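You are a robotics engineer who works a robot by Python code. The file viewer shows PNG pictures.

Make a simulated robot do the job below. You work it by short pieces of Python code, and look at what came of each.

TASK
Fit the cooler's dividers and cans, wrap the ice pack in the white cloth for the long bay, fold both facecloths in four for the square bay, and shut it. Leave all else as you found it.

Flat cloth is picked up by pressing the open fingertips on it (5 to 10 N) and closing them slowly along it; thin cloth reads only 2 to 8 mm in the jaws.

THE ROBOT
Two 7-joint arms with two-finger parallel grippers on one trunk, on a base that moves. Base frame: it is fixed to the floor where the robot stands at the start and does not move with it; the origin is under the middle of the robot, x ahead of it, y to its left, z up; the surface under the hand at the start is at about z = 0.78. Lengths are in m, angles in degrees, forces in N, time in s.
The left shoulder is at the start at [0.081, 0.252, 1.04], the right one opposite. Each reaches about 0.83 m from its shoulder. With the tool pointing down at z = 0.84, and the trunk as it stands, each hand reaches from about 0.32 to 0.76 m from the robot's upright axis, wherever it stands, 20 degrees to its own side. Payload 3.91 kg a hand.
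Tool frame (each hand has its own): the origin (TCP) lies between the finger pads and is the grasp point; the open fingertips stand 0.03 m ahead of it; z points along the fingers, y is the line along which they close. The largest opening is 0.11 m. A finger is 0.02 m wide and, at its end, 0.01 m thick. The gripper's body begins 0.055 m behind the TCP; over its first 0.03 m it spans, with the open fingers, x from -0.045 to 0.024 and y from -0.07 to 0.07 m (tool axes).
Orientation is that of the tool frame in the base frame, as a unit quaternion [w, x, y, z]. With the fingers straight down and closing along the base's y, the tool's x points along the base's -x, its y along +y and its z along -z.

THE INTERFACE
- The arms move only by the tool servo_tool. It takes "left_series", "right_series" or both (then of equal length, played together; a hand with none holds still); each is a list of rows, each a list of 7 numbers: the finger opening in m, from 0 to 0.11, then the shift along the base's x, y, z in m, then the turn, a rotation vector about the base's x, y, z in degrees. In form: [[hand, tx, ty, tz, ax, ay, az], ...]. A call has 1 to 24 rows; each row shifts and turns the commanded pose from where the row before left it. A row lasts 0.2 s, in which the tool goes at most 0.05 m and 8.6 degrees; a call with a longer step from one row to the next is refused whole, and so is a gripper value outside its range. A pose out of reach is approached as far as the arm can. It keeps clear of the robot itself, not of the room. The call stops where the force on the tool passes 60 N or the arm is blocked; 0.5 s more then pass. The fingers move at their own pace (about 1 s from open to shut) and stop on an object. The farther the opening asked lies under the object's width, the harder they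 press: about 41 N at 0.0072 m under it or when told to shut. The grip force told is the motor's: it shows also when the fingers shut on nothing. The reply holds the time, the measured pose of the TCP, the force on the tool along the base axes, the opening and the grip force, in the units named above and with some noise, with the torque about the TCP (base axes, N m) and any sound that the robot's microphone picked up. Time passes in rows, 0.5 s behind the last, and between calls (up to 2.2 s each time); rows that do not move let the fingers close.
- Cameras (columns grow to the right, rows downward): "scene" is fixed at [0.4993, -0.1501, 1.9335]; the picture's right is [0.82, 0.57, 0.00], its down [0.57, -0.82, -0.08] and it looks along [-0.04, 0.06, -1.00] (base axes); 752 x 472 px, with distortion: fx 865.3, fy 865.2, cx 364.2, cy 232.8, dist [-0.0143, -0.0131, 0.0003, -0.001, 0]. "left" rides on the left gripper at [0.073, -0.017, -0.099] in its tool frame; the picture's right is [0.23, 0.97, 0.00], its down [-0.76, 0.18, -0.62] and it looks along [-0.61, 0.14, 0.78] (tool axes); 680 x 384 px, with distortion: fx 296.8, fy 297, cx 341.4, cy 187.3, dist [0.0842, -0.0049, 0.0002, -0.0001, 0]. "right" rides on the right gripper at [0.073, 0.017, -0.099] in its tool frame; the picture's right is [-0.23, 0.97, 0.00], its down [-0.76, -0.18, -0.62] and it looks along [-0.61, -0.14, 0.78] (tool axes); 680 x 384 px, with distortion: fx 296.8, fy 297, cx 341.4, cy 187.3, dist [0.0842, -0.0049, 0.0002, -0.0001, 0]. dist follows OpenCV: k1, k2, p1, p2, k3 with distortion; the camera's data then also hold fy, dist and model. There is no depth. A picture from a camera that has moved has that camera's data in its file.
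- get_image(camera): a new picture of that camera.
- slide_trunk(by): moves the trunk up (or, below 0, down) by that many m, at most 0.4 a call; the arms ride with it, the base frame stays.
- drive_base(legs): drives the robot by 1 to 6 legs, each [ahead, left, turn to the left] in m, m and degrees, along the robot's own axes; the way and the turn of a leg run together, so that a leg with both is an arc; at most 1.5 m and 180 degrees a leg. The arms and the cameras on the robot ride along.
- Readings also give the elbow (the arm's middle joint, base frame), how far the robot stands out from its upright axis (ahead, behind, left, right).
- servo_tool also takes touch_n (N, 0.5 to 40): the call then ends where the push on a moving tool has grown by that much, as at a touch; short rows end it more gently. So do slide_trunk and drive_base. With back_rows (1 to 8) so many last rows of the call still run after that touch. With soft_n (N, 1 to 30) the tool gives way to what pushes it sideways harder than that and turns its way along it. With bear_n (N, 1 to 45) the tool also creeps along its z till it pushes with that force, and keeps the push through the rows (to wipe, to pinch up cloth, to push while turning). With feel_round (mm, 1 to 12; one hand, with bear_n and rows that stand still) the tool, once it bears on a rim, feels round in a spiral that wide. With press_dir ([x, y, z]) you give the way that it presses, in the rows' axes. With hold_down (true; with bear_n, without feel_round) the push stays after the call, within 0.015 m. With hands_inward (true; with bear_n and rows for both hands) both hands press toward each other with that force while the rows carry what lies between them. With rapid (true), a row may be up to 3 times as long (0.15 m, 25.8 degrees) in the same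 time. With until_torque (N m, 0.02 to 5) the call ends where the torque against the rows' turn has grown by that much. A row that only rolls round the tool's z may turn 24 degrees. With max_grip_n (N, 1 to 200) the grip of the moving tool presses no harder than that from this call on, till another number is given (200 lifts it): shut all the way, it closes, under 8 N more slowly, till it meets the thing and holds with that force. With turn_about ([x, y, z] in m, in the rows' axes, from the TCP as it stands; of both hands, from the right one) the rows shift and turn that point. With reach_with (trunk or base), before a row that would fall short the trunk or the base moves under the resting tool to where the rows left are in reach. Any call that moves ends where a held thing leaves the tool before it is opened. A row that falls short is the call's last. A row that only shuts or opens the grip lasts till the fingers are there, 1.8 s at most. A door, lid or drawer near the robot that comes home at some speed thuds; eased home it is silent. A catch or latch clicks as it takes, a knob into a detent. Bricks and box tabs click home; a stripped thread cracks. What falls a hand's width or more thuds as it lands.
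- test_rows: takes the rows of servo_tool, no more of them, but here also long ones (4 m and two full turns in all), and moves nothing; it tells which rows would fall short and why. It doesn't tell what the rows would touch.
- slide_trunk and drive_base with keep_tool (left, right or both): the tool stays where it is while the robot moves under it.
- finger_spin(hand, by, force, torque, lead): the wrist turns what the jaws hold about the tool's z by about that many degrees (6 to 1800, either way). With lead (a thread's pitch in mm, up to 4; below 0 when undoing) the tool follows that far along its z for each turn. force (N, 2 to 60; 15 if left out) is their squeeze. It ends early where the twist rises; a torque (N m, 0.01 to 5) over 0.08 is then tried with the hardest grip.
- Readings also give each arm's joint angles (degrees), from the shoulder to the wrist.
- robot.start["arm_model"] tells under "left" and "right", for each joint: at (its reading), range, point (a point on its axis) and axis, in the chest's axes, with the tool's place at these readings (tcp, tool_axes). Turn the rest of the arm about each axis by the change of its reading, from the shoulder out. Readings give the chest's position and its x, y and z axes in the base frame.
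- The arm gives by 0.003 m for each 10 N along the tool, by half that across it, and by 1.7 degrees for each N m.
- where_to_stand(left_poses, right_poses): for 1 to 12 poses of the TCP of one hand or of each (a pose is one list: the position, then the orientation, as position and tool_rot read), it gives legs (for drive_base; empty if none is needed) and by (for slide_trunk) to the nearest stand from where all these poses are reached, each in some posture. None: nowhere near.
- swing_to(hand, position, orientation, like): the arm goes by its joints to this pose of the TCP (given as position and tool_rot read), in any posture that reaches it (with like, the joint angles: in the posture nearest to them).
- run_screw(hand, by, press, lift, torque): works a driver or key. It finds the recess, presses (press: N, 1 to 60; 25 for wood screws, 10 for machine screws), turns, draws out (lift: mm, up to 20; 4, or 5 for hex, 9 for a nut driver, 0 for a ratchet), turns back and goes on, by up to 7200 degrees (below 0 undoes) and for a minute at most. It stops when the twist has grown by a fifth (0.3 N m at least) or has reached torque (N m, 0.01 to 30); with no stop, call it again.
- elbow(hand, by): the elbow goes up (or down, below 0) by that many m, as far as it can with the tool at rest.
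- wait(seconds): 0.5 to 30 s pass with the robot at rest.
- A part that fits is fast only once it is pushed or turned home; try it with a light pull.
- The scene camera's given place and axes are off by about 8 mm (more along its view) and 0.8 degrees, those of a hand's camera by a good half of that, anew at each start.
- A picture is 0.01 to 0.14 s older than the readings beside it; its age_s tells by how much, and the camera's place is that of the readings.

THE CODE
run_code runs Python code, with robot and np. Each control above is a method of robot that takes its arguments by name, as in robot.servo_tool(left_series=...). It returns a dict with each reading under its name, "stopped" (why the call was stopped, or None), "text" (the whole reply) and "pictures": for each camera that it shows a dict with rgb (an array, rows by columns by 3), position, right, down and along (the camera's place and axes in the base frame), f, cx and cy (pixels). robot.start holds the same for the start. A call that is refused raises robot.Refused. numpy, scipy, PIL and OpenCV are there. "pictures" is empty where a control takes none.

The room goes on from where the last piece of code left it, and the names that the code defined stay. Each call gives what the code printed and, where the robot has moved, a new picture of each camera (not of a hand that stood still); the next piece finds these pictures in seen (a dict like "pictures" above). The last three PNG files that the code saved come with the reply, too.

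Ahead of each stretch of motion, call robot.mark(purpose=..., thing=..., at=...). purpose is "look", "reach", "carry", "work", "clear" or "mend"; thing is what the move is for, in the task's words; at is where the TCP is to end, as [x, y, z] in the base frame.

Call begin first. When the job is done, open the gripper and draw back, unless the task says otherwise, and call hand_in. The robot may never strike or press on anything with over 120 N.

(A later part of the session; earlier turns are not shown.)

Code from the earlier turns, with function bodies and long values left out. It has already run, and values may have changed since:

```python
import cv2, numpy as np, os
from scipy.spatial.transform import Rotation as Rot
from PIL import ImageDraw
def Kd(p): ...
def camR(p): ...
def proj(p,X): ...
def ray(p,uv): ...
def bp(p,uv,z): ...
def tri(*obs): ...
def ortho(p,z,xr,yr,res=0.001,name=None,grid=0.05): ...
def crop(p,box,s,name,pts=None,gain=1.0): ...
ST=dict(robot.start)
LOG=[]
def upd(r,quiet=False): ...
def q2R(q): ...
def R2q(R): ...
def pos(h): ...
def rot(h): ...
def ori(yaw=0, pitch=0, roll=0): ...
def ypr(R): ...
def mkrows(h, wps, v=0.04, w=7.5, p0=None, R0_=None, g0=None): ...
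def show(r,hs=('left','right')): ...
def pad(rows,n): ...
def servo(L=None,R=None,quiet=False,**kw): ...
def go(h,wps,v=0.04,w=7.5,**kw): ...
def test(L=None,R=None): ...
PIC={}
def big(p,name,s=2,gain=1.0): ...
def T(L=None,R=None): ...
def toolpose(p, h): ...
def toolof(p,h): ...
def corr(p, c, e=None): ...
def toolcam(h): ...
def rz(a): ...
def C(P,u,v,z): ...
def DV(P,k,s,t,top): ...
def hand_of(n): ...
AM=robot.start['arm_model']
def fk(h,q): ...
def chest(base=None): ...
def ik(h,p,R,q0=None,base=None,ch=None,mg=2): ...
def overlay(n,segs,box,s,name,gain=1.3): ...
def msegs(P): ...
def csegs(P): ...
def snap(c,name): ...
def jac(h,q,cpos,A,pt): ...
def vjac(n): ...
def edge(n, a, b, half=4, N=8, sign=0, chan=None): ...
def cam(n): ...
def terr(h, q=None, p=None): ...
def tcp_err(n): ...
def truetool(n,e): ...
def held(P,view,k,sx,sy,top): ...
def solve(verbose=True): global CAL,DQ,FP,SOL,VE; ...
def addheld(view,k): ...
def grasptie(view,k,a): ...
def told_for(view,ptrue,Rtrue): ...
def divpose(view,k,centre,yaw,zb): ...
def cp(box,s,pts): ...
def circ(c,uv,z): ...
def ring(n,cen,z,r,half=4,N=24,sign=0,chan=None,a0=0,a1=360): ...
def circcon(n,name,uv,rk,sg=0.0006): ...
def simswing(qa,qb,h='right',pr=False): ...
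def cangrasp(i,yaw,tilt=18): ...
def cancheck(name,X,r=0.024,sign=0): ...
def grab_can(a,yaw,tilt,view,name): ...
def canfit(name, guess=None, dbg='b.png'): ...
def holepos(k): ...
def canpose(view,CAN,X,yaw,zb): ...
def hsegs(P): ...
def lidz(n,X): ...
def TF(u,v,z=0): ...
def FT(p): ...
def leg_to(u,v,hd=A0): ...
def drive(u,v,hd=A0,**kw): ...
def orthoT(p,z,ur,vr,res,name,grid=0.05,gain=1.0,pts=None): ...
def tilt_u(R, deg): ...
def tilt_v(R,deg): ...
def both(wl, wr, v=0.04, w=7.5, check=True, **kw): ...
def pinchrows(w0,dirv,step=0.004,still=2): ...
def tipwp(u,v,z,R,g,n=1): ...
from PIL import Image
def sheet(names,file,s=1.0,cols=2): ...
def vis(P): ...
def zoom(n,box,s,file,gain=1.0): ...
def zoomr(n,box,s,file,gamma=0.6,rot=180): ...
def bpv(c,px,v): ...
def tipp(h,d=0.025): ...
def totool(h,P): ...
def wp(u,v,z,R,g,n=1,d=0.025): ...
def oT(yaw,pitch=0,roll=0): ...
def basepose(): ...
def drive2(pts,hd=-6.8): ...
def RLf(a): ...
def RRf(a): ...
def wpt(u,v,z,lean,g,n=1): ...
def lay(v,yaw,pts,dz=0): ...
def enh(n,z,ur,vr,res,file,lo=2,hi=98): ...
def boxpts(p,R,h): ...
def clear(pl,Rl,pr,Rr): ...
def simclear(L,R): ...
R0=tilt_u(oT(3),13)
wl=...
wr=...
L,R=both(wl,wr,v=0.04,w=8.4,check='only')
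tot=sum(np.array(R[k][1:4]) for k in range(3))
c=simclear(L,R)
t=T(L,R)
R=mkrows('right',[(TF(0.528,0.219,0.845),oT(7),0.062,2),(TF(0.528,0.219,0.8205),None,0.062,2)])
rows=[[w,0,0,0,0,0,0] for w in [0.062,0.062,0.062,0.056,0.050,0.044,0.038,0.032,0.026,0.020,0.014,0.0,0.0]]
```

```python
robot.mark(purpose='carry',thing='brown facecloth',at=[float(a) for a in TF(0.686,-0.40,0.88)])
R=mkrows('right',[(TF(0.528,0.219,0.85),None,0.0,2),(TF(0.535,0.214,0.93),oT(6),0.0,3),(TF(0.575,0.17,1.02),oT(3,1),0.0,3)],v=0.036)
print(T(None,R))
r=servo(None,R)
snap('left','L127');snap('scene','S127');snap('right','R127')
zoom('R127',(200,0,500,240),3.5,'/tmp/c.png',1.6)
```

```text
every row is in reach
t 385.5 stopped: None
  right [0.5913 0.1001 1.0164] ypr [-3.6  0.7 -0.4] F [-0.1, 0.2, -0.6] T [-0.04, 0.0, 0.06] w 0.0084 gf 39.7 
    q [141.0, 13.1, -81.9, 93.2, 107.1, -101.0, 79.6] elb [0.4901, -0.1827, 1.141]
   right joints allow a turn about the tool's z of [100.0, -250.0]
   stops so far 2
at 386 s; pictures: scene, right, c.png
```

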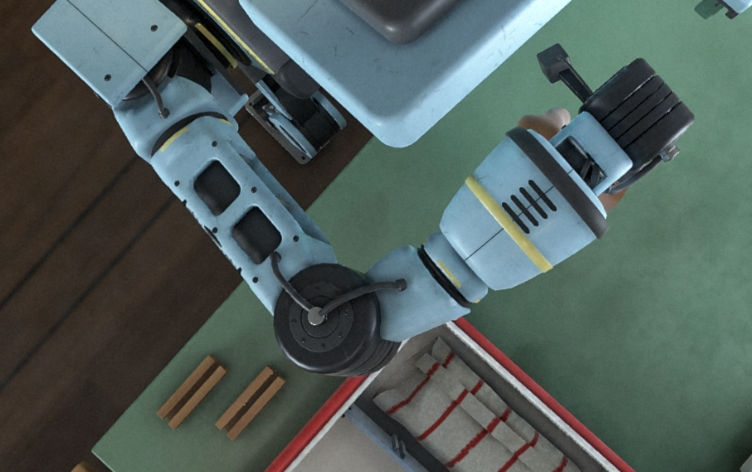

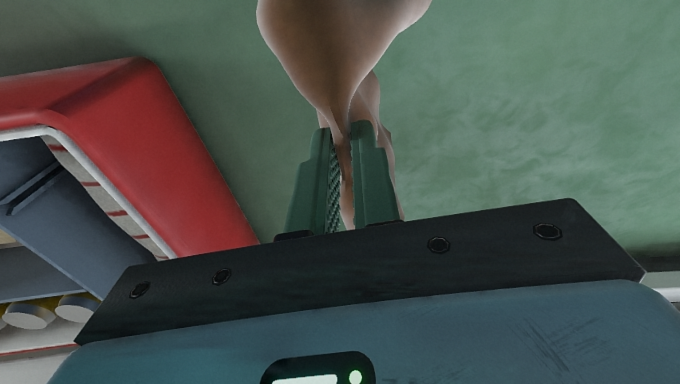

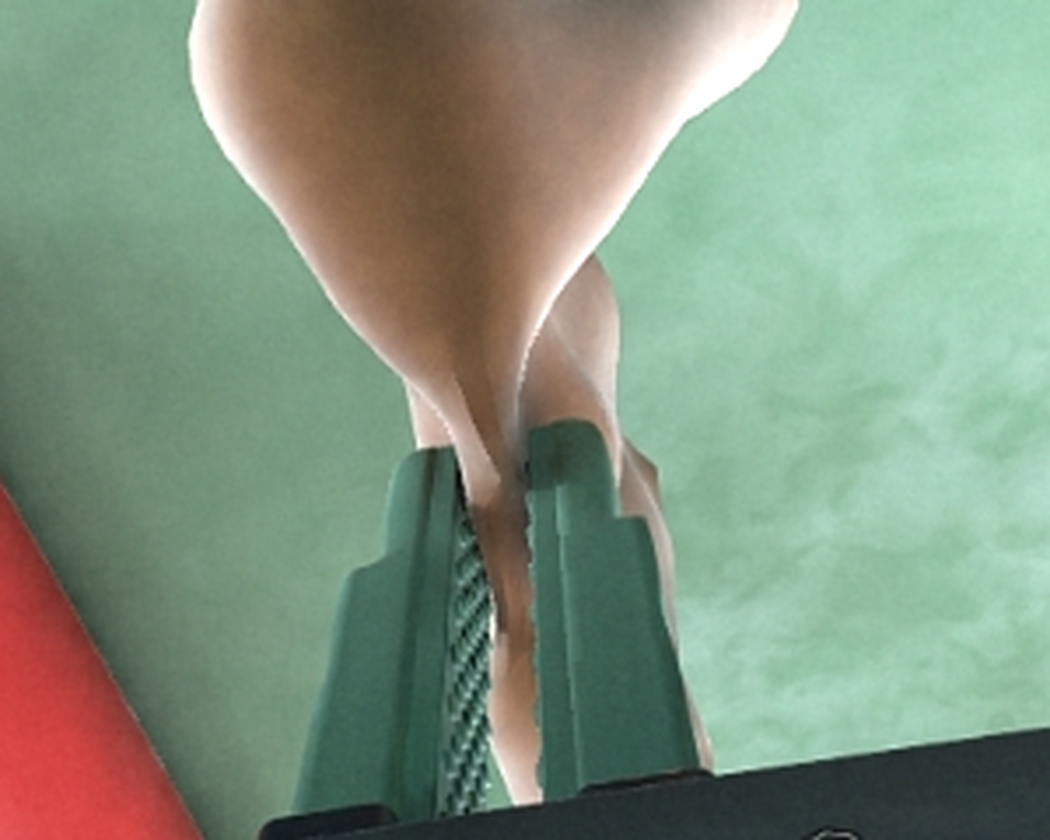

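```python
R=mkrows('right',[(TF(0.635,0.08,1.085),oT(-1,4),0.0),(TF(0.665,-0.06,1.095),oT(-1,6),0.0),(TF(0.68,-0.15,1.07),oT(-1,4),0.0),(TF(0.686,-0.214,1.028),oT(-1,1),0.0,3),(TF(0.688,-0.272,0.99),oT(-1),0.0,3),(TF(0.688,-0.318,0.96),oT(-1),0.0,3)],v=0.04)
t=T(None,R); print(len(R),t)
if 'every' in t: r=servo(None,R)
snap('scene','S128');snap('right','R128')
zoom('R128',(140,0,620,240),2.6,'/tmp/c.png',1.6)
```

```text
20 every row is in reach
t 392.5 stopped: None
  right [ 0.6455 -0.3972  0.9593] ypr [-8.3  0.2  0.1] F [0.2, -0.1, -0.4] T [-0.03, 0.05, 0.08] w 0.0084 gf 39.5 
    q [135.4, 58.6, -88.7, 69.2, 91.8, -102.5, 12.2] elb [0.3441, -0.3891, 1.0799]
   right joints allow a turn about the tool's z of [160.0, -180.0]
   stops so far 2
at 393 s; pictures: scene, right, c.png
```

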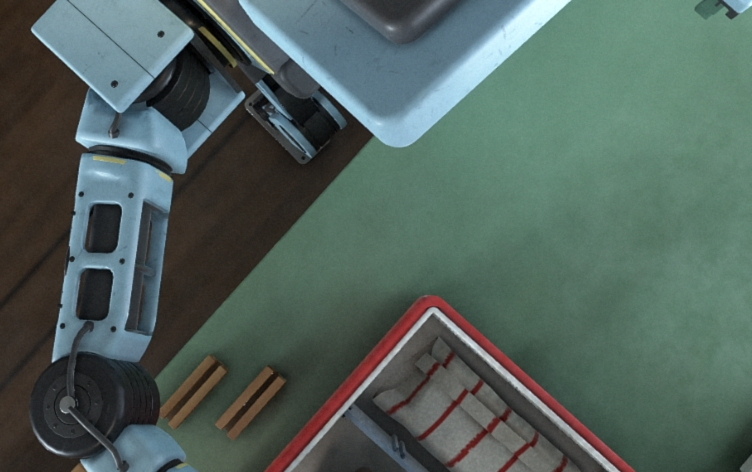

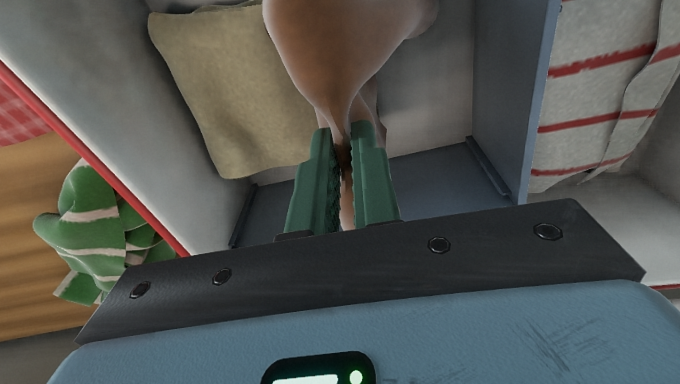

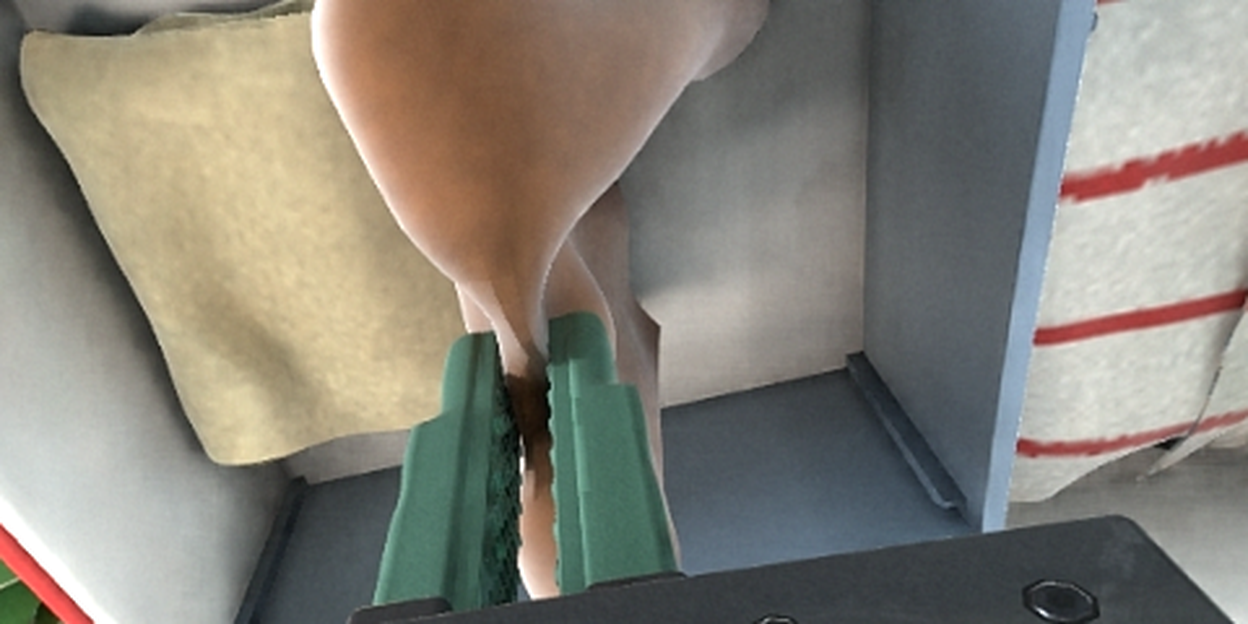

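```python
R=mkrows('right',[wpt(0.688,-0.345,0.92,-4,0.0,2),wpt(0.688,-0.375,0.902,-4,0.0,2),wpt(0.687,-0.395,0.884,-1,0.0,2)],v=0.04)
t=T(None,R); print(len(R),t)
if 'every' in t: r=servo(None,R,touch_n=8)
snap('right','R129')
zoom('R129',(140,0,620,240),2.6,'/tmp/c.png',1.6)
```

```text
6 every row is in reach
t 397.8 stopped: None
  right [ 0.6363 -0.4743  0.9142] ypr [-7.4 -0.3  1.2] F [0.1, -0.1, -0.3] T [0.01, 0.01, 0.05] w 0.0084 gf 39.0 
    q [131.5, 59.2, -90.9, 55.2, 91.2, -97.5, -3.5] elb [0.3431, -0.391, 1.0659]
   right joints allow a turn about the tool's z of [170.0, -160.0]
   stops so far 2
at 398 s; pictures: scene, right, c.png
```

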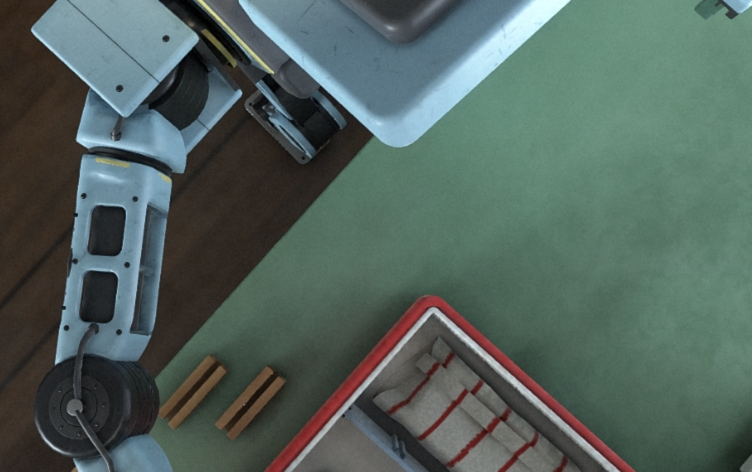

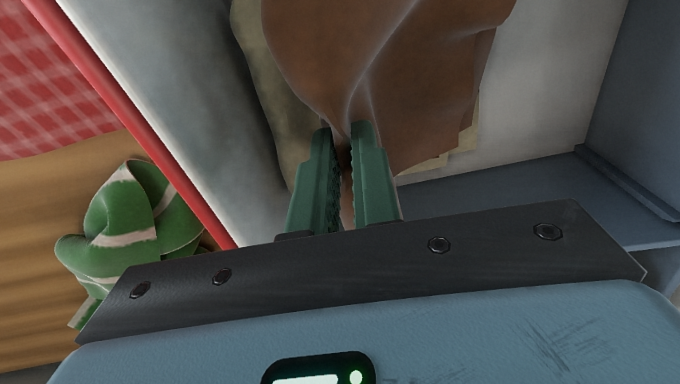

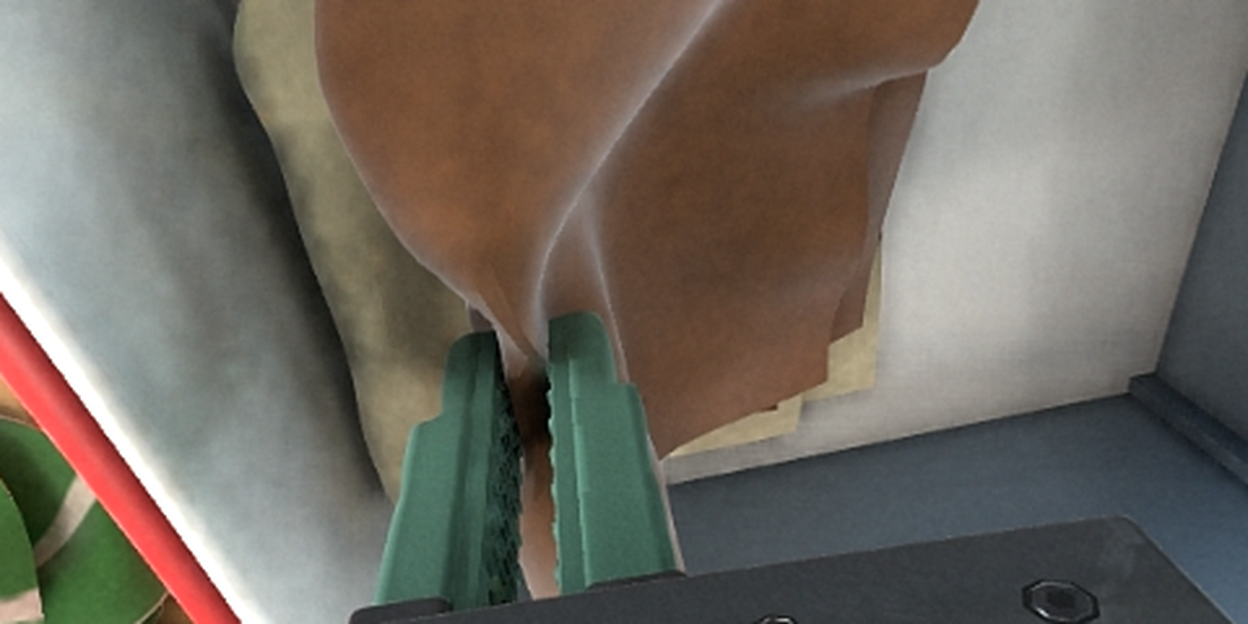

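```python
R=mkrows('right',[wpt(0.686,-0.407,0.867,3,0.0,2),wpt(0.686,-0.413,0.850,6,0.0,2)],v=0.04)
t=T(None,R); print(len(R),t)
if 'every' in t: r=servo(None,R,touch_n=6)
snap('right','R130')
zoom('R130',(140,0,620,240),2.6,'/tmp/c.png',1.6)
```

```text
4 every row is in reach
t 399.8 stopped: None
  right [ 0.6318 -0.4889  0.8802] ypr [-7.9  0.4 -6.2] F [0.0, -0.1, 0.8] T [0.11, 0.01, 0.02] w 0.0081 gf 39.1 
    q [128.5, 61.3, -92.6, 60.3, 85.0, -92.3, -0.2] elb [0.3339, -0.397, 1.0539]
   right joints allow a turn about the tool's z of [170.0, -170.0]
   stops so far 2
at 400 s; pictures: scene, right, c.png
```

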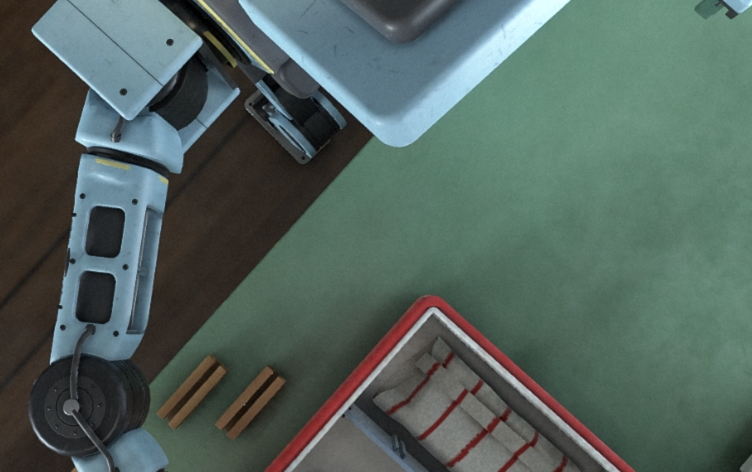

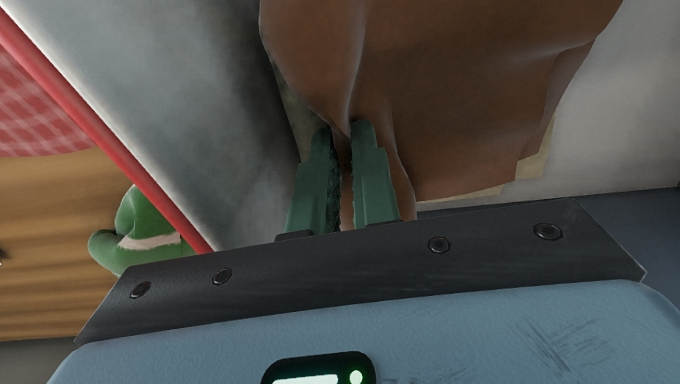

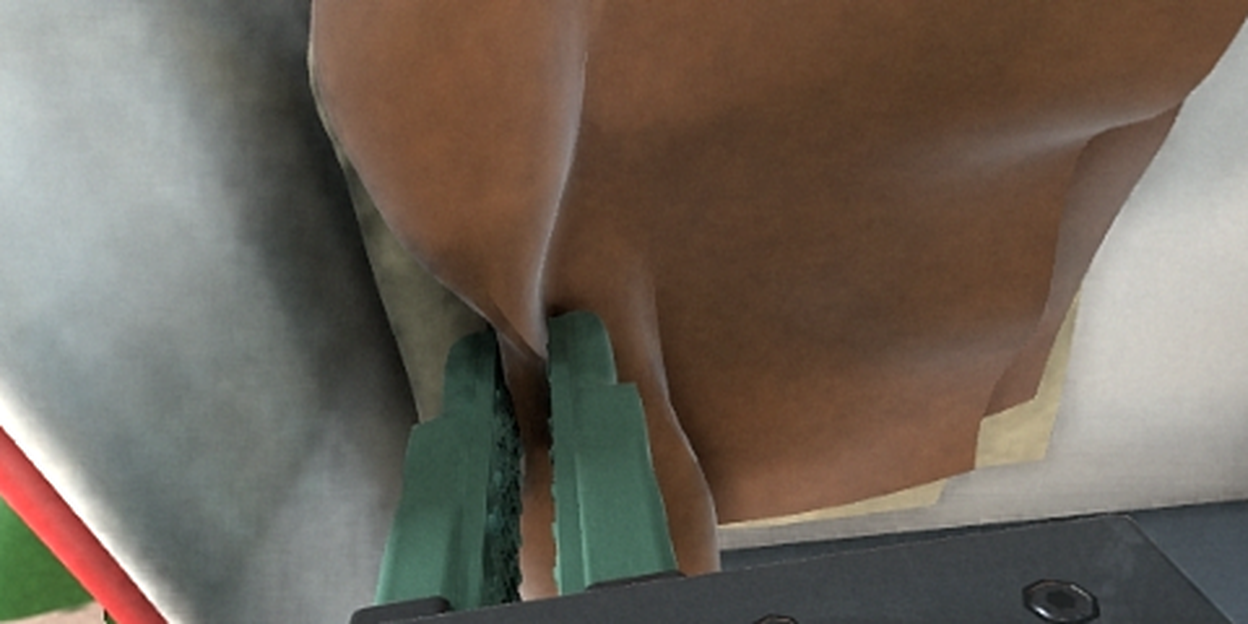

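```python
robot.mark(purpose='clear',thing='brown facecloth',at=[float(a) for a in TF(0.665,-0.375,1.01)])
R=mkrows('right',[wpt(0.686,-0.413,0.850,6,0.03,3),wpt(0.685,-0.412,0.895,5,0.03,2),(TF(0.665,-0.375,1.01),oT(0,3),0.05,3)],v=0.04)
t=T(None,R); print(len(R),t)
if 'every' in t: r=servo(None,R)
snap('right','R131')
zoom('R131',(140,0,620,240),2.6,'/tmp/c.png',1.6)
orthoT(cam('R131'),0.83,(0.56,0.82),(-0.48,-0.19),0.0004,'/tmp/b.png',gain=1.5,grid=0.025)
sheet(['R1','R3','L48','L51','L60','L61','L62','R71','R79','R80'],'/tmp/a.png',0.9,3)
```

```text
8 every row is in reach
t 401.9 stopped: None
  right [ 0.6159 -0.4512  1.01  ] ypr [-7.1  3.1 -0. ] F [0.2, -0.2, 0.1] T [0.01, 0.02, 0.01] w 0.0501 gf 0.1 
    q [141.0, 62.4, -87.7, 65.0, 89.6, -106.5, 2.9] elb [0.3193, -0.3991, 1.0969]
   right joints allow a turn about the tool's z of [170.0, -170.0]
   stops so far 2
at 402 s; pictures: scene, right, c.png, b.png, a.png
```

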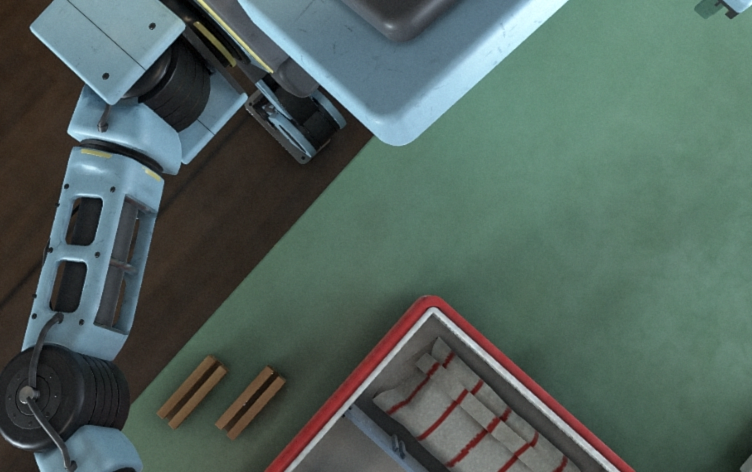

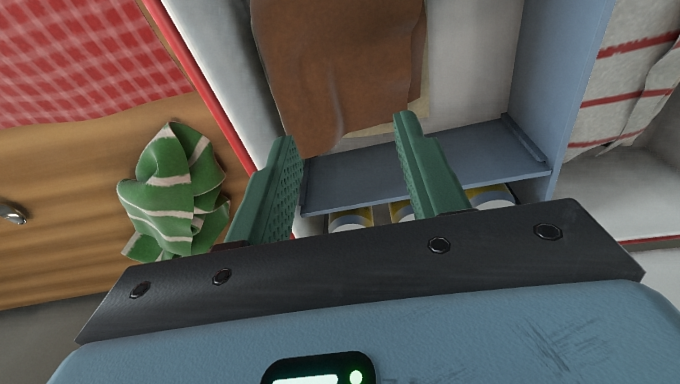

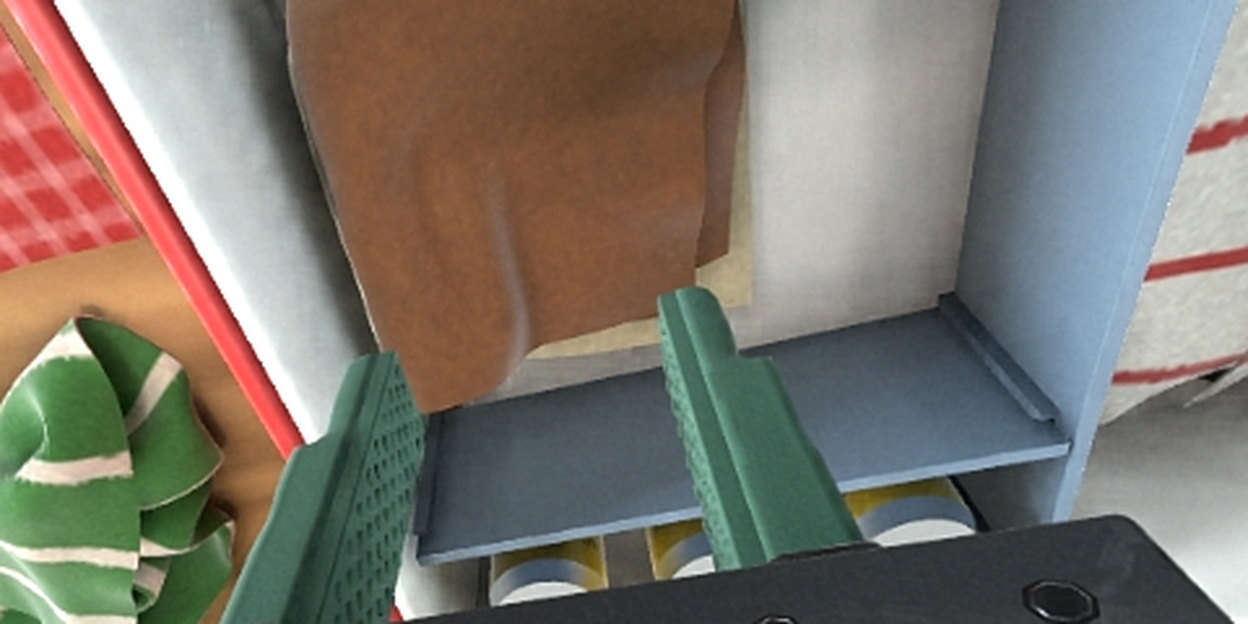

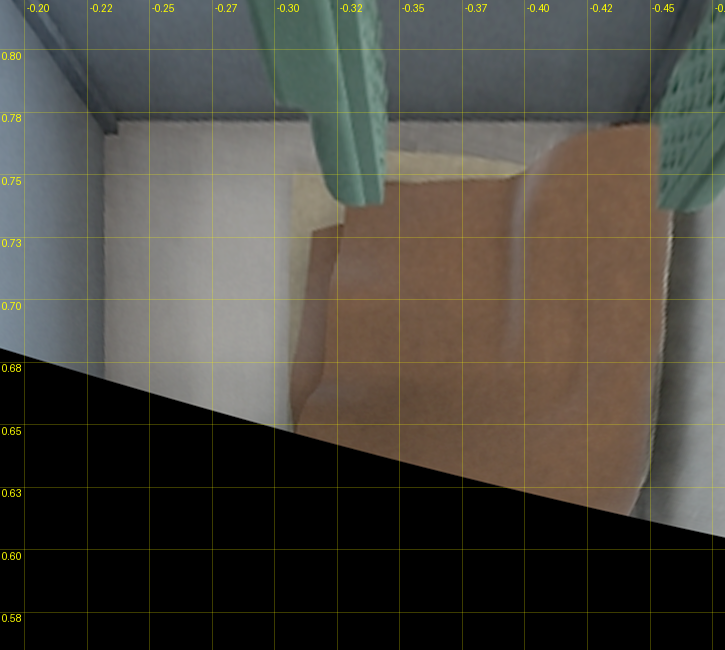

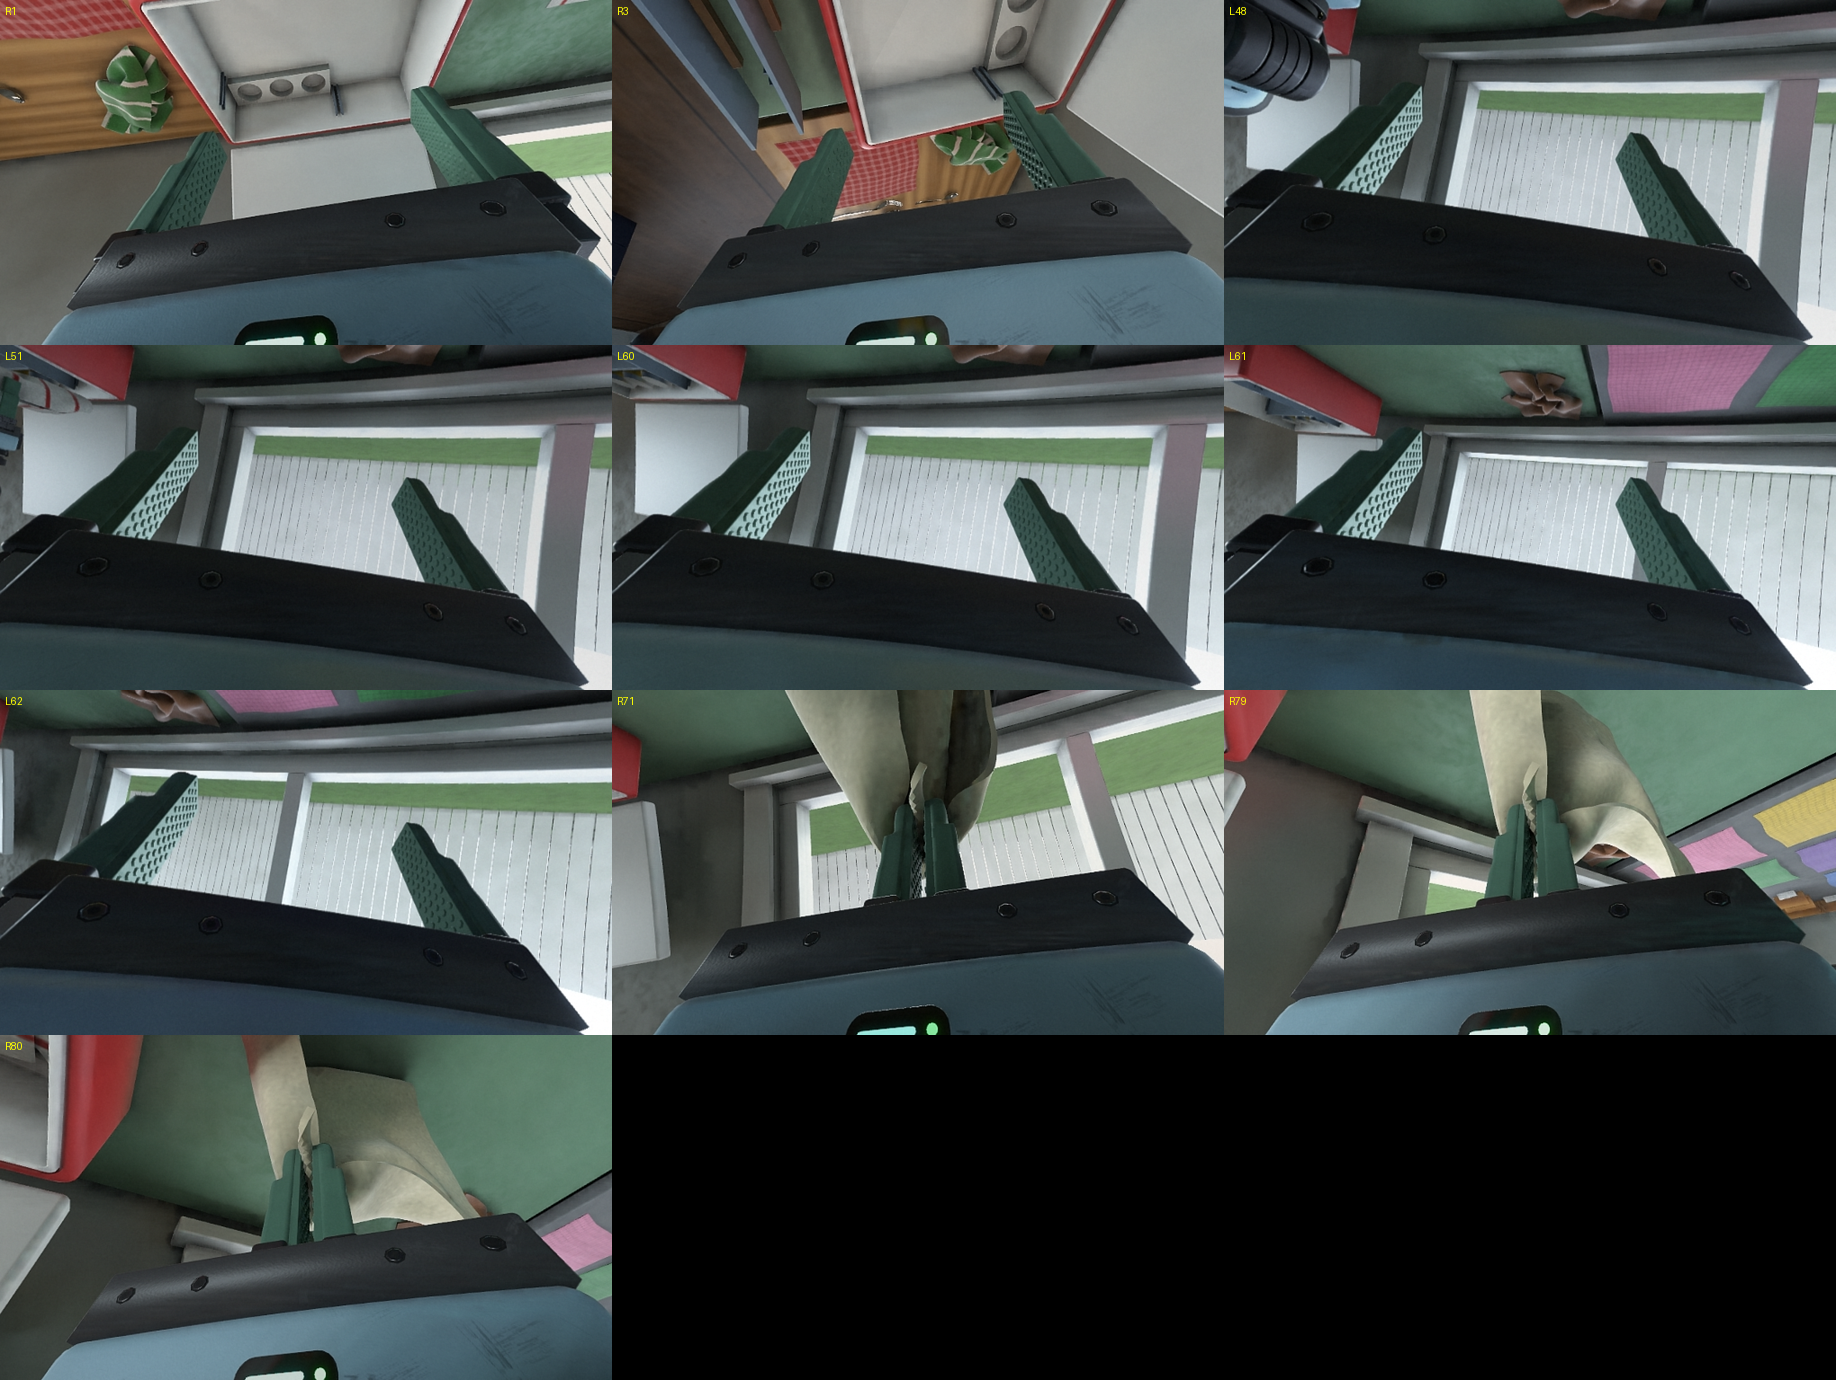

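```python
def gz(n,box,s,gain=1.0):
    im=Image.fromarray(np.clip(PIC[n]['rgb'].astype(float)*gain,0,255).astype('uint8')).crop(box); im=im.resize((int(im.width*s),int(im.height*s)),Image.LANCZOS); D=ImageDraw.Draw(im,'RGBA')
    for x in range((box[0]//20+1)*20,box[2],20): D.line([((x+.5-box[0])*s,0),((x+.5-box[0])*s,im.height)],fill=(255,255,0,60)); D.text(((x-box[0])*s+3,2),str(x),fill=(255,255,0,255))
    for y in range((box[1]//20+1)*20,box[3],20): D.line([(0,(y+.5-box[1])*s),(im.width,(y+.5-box[1])*s)],fill=(255,255,0,60)); D.text((2,(y-box[1])*s+3),str(y),fill=(255,255,0,255))
    D.text((30,20),n,fill=(0,255,255,255))
    return im
def hcat(ims,file):
    S=Image.new('RGB',(sum(i.width for i in ims),max(i.height for i in ims))); x=0
    for i in ims: S.paste(i,(x,0)); x+=i.width
    S.save(file)
hcat([gz('R71',(0,30,120,330),4,1.4),gz('L60',(0,0,200,220),4,1.2)],'/tmp/a.png')
hcat([gz('R80',(0,100,140,320),4,1.4),gz('R3',(440,0,680,260),4,1.2)],'/tmp/b.png')
for n in['R1','R3','L48','L60','L61','L62','R71','R79','R80']: print(n,np.round(FT(cam(n)['position']),3))
```

```text
R1 [ 0.38  -0.271  1.265]
R3 [ 0.567 -0.18   1.192]
L48 [0.45  0.671 1.173]
L60 [0.45  0.671 1.173]
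L61 [0.219 0.87  1.173]
L62 [0.446 1.212 1.173]
R71 [0.455 0.6   1.267]
R79 [0.571 0.049 1.153]
R80 [0.669 0.024 1.123]
at 402 s; pictures: a.png, b.png
```

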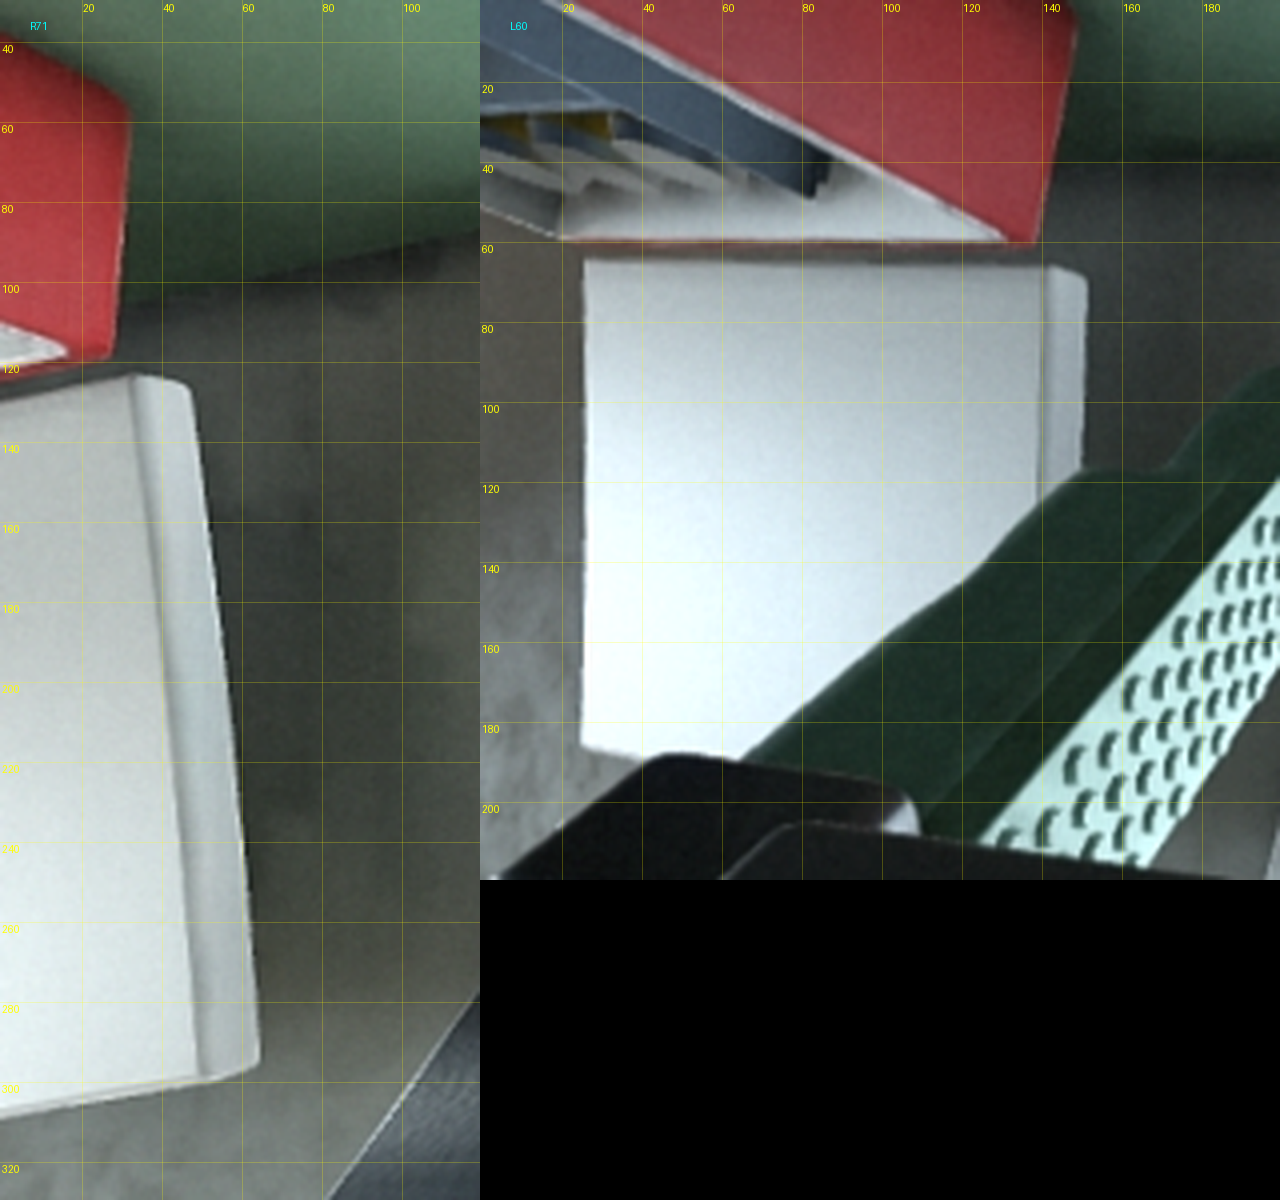

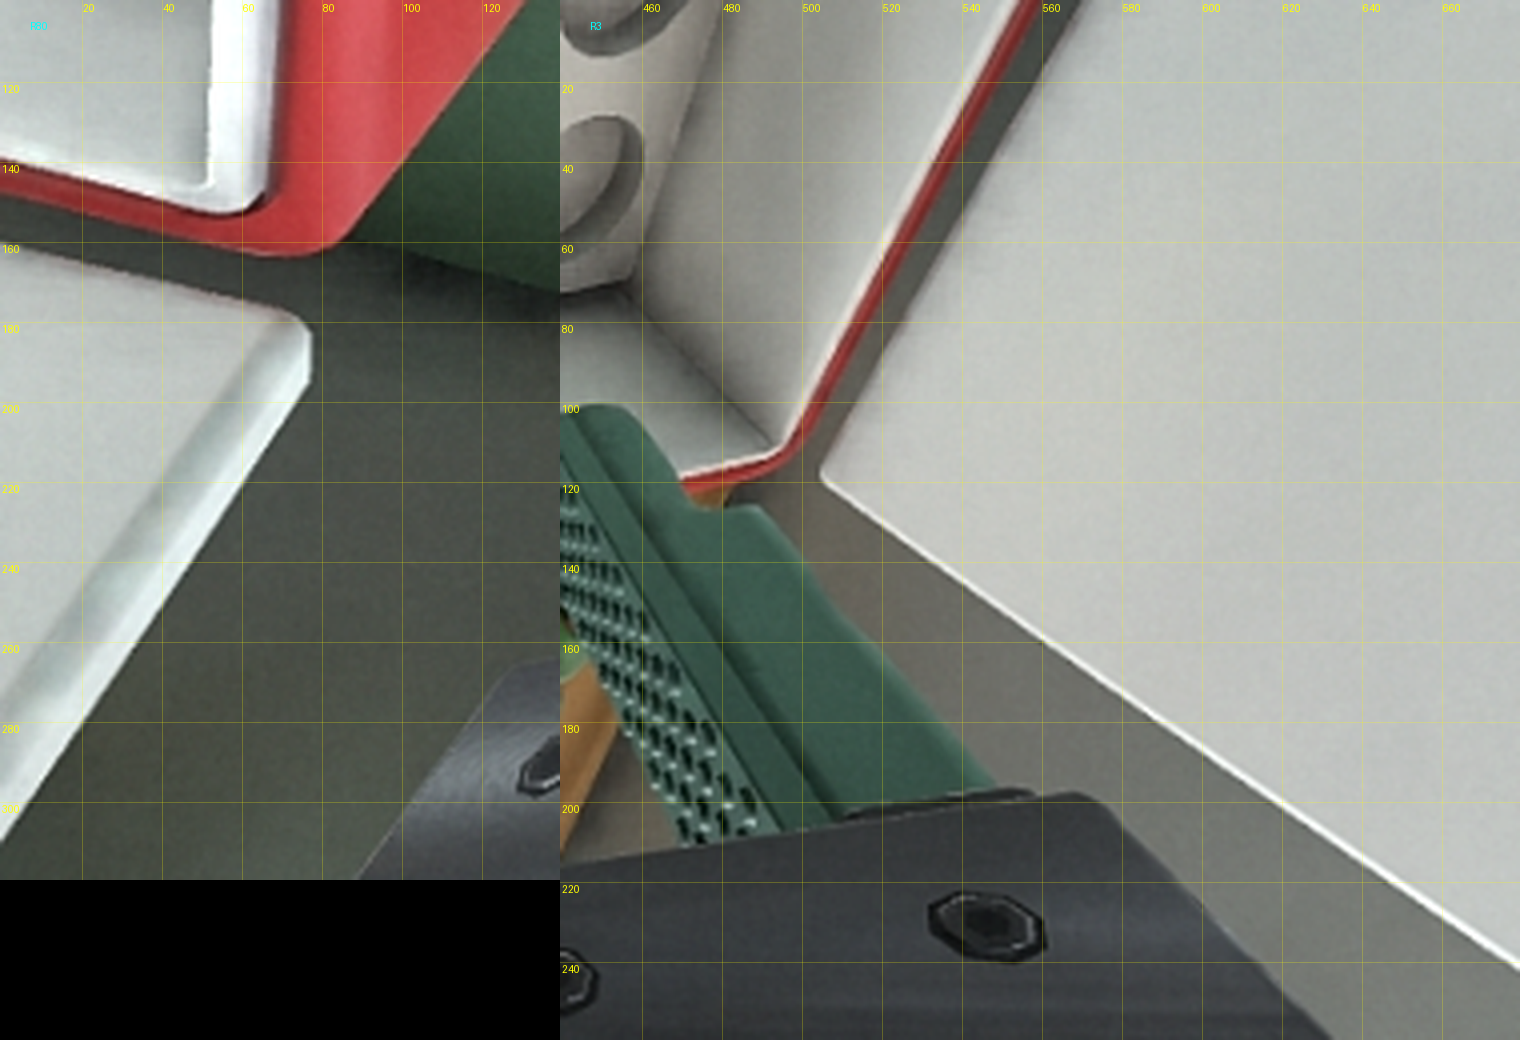

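```python
def onv(n,px,v):
    c=cam(n); d=FT(ray(c,px)[0]); o=FT(c['position']); return np.round(o+d*(v-o[1])/d[1],4)
print('R71 box corner top',onv('R71',(27,118),-0.036),'bottom',onv('R71',(32,60),-0.036))
for nm,px in(('lid front-bottom',(32,123)),('back-bottom',(47,127)),('front-top',(48,299)),('back-top',(64.5,295))): print('R71',nm,onv('R71',px,-0.038))
print('L60 box corner',onv('L60',(138,60),-0.036))
for nm,px,v in(('lid front-bottom',(141,65.5),-0.038),('back-bottom',(151,70),-0.038),('right bottom',(25.5,64),-0.476),('right top',(25,186),-0.476),('box right',(18,59),-0.476)): print('L60',nm,onv('L60',px,v))
for nm,px in(('a',(505,119)),('b',(600,186)),('c',(679,241))): print('R3',nm,onv('R3',px,-0.476))
print(FT(tri((cam('R80'),(72,178)),(cam('R71'),(32,123)),(cam('L60'),(141,65.5)))[0]),FT(tri((cam('R3'),(505,119)),(cam('L60'),(25.5,64)))[0]))
print(FT(tri((cam('R80'),(77,195)),(cam('R71'),(47,127)),(cam('L60'),(151,70)))[0]))
hcat([gz('L62',(0,0,80,220),4,1.4),gz('L61',(0,0,260,220),4,1.2)],'/tmp/a.png')
print(ST['trunk travel left (down, up)'],ST['chest position'],ST['stands out'])
print(AM['right']['range'])
```

```text
R71 box corner top [ 0.886  -0.036   0.9164] bottom [ 0.8864 -0.036   0.7927]
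R71 lid front-bottom [ 0.8951 -0.038   0.9217]
R71 back-bottom [ 0.9181 -0.038   0.9193]
R71 front-top [ 0.948  -0.038   1.2454]
R71 back-top [ 0.9736 -0.038   1.2424]
L60 box corner [ 0.8758 -0.036   0.926 ]
L60 lid front-bottom [ 0.8849 -0.038   0.9333]
L60 back-bottom [ 0.9067 -0.038   0.9316]
L60 right bottom [ 0.889  -0.476   0.9335]
L60 right top [ 0.9471 -0.476   1.2574]
L60 box right [ 0.8746 -0.476   0.9283]
R3 a [ 0.9023 -0.476   0.92  ]
R3 b [ 0.9275 -0.476   1.061 ]
R3 c [ 0.9402 -0.476   1.1399]
[ 0.88954188 -0.03801342  0.92840217] [ 0.88168275 -0.45755452  0.9371543 ]
[ 0.90926811 -0.0345941   0.92757224]
[-0.3, 0.214] [0.1957, 0.1531, 1.0523] [0.59, 0.32, 0.59, 0.61]
[[-66.0, 170.0], [-23.0, 147.0], [-147.0, 147.0], [2.0, 144.0], [-164.0, 164.0], [-115.0, 115.0], [-172.0, 172.0]]
at 402 s; pictures: a.png
```

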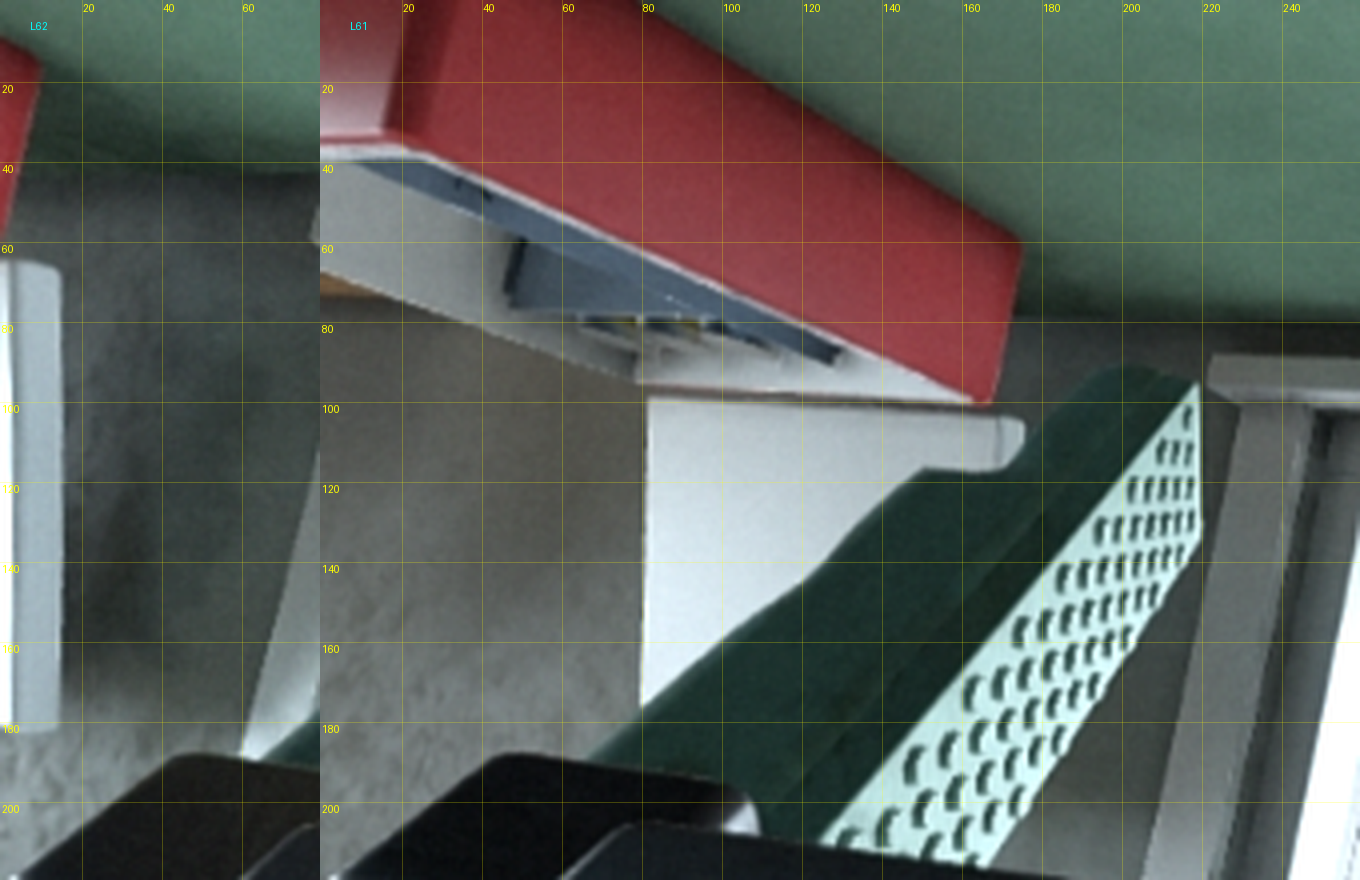

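```python
H=np.array([0.900,0.918]); LL=0.338; TH=0.026
def lidpt(th,s,t):
    a=np.radians(th); return H+s*np.array([-np.cos(a),np.sin(a)])+t*np.array([np.sin(a),np.cos(a)])
def forkR(pitch,side,yaw=0):
    # fingers point ahead (+u) and down; closing in the u-z plane; side=+1: yaw 90 (camera at -v)
    return Rot.from_euler('z',yaw,degrees=True)*tilt_u(oT(90*side),-pitch)
def quat(R): q=R.as_quat(); return [float(q[3]),float(q[0]),float(q[1]),float(q[2])]
for v in(-0.15,-0.26):
  for p0 in(50,62):
    poses=[]
    for th,pitch in((100,p0),(70,50),(40,50),(2,50)):
        c=lidpt(th,LL-0.005,TH/2); poses.append([float(a) for a in TF(c[0],v,c[1])]+quat(forkR(pitch,1)))
    r=robot.where_to_stand(right_poses=poses); print(v,p0,r['text'] if isinstance(r,dict) else r)
print([(l['time_s'],l['chest position'],l['trunk travel left (down, up)']) for l in LOG if abs(l['chest position'][2]-1.052)>0.01][:5])
```

```text
-0.15 50 legs: [[0.225, 0.15, 0.0], [0.0, 0.0, 15.0]]
by: 0.1
-0.15 62 legs: [[0.225, 0.15, 0.0]]
by: 0.2
-0.26 50 legs: [[0.225, 0.075, 0.0], [0.0, 0.0, 15.0]]
by: 0.1
-0.26 62 legs: [[0.225, 0.075, 0.0]]
by: 0.1
[]
at 402 s; pictures: scene
```

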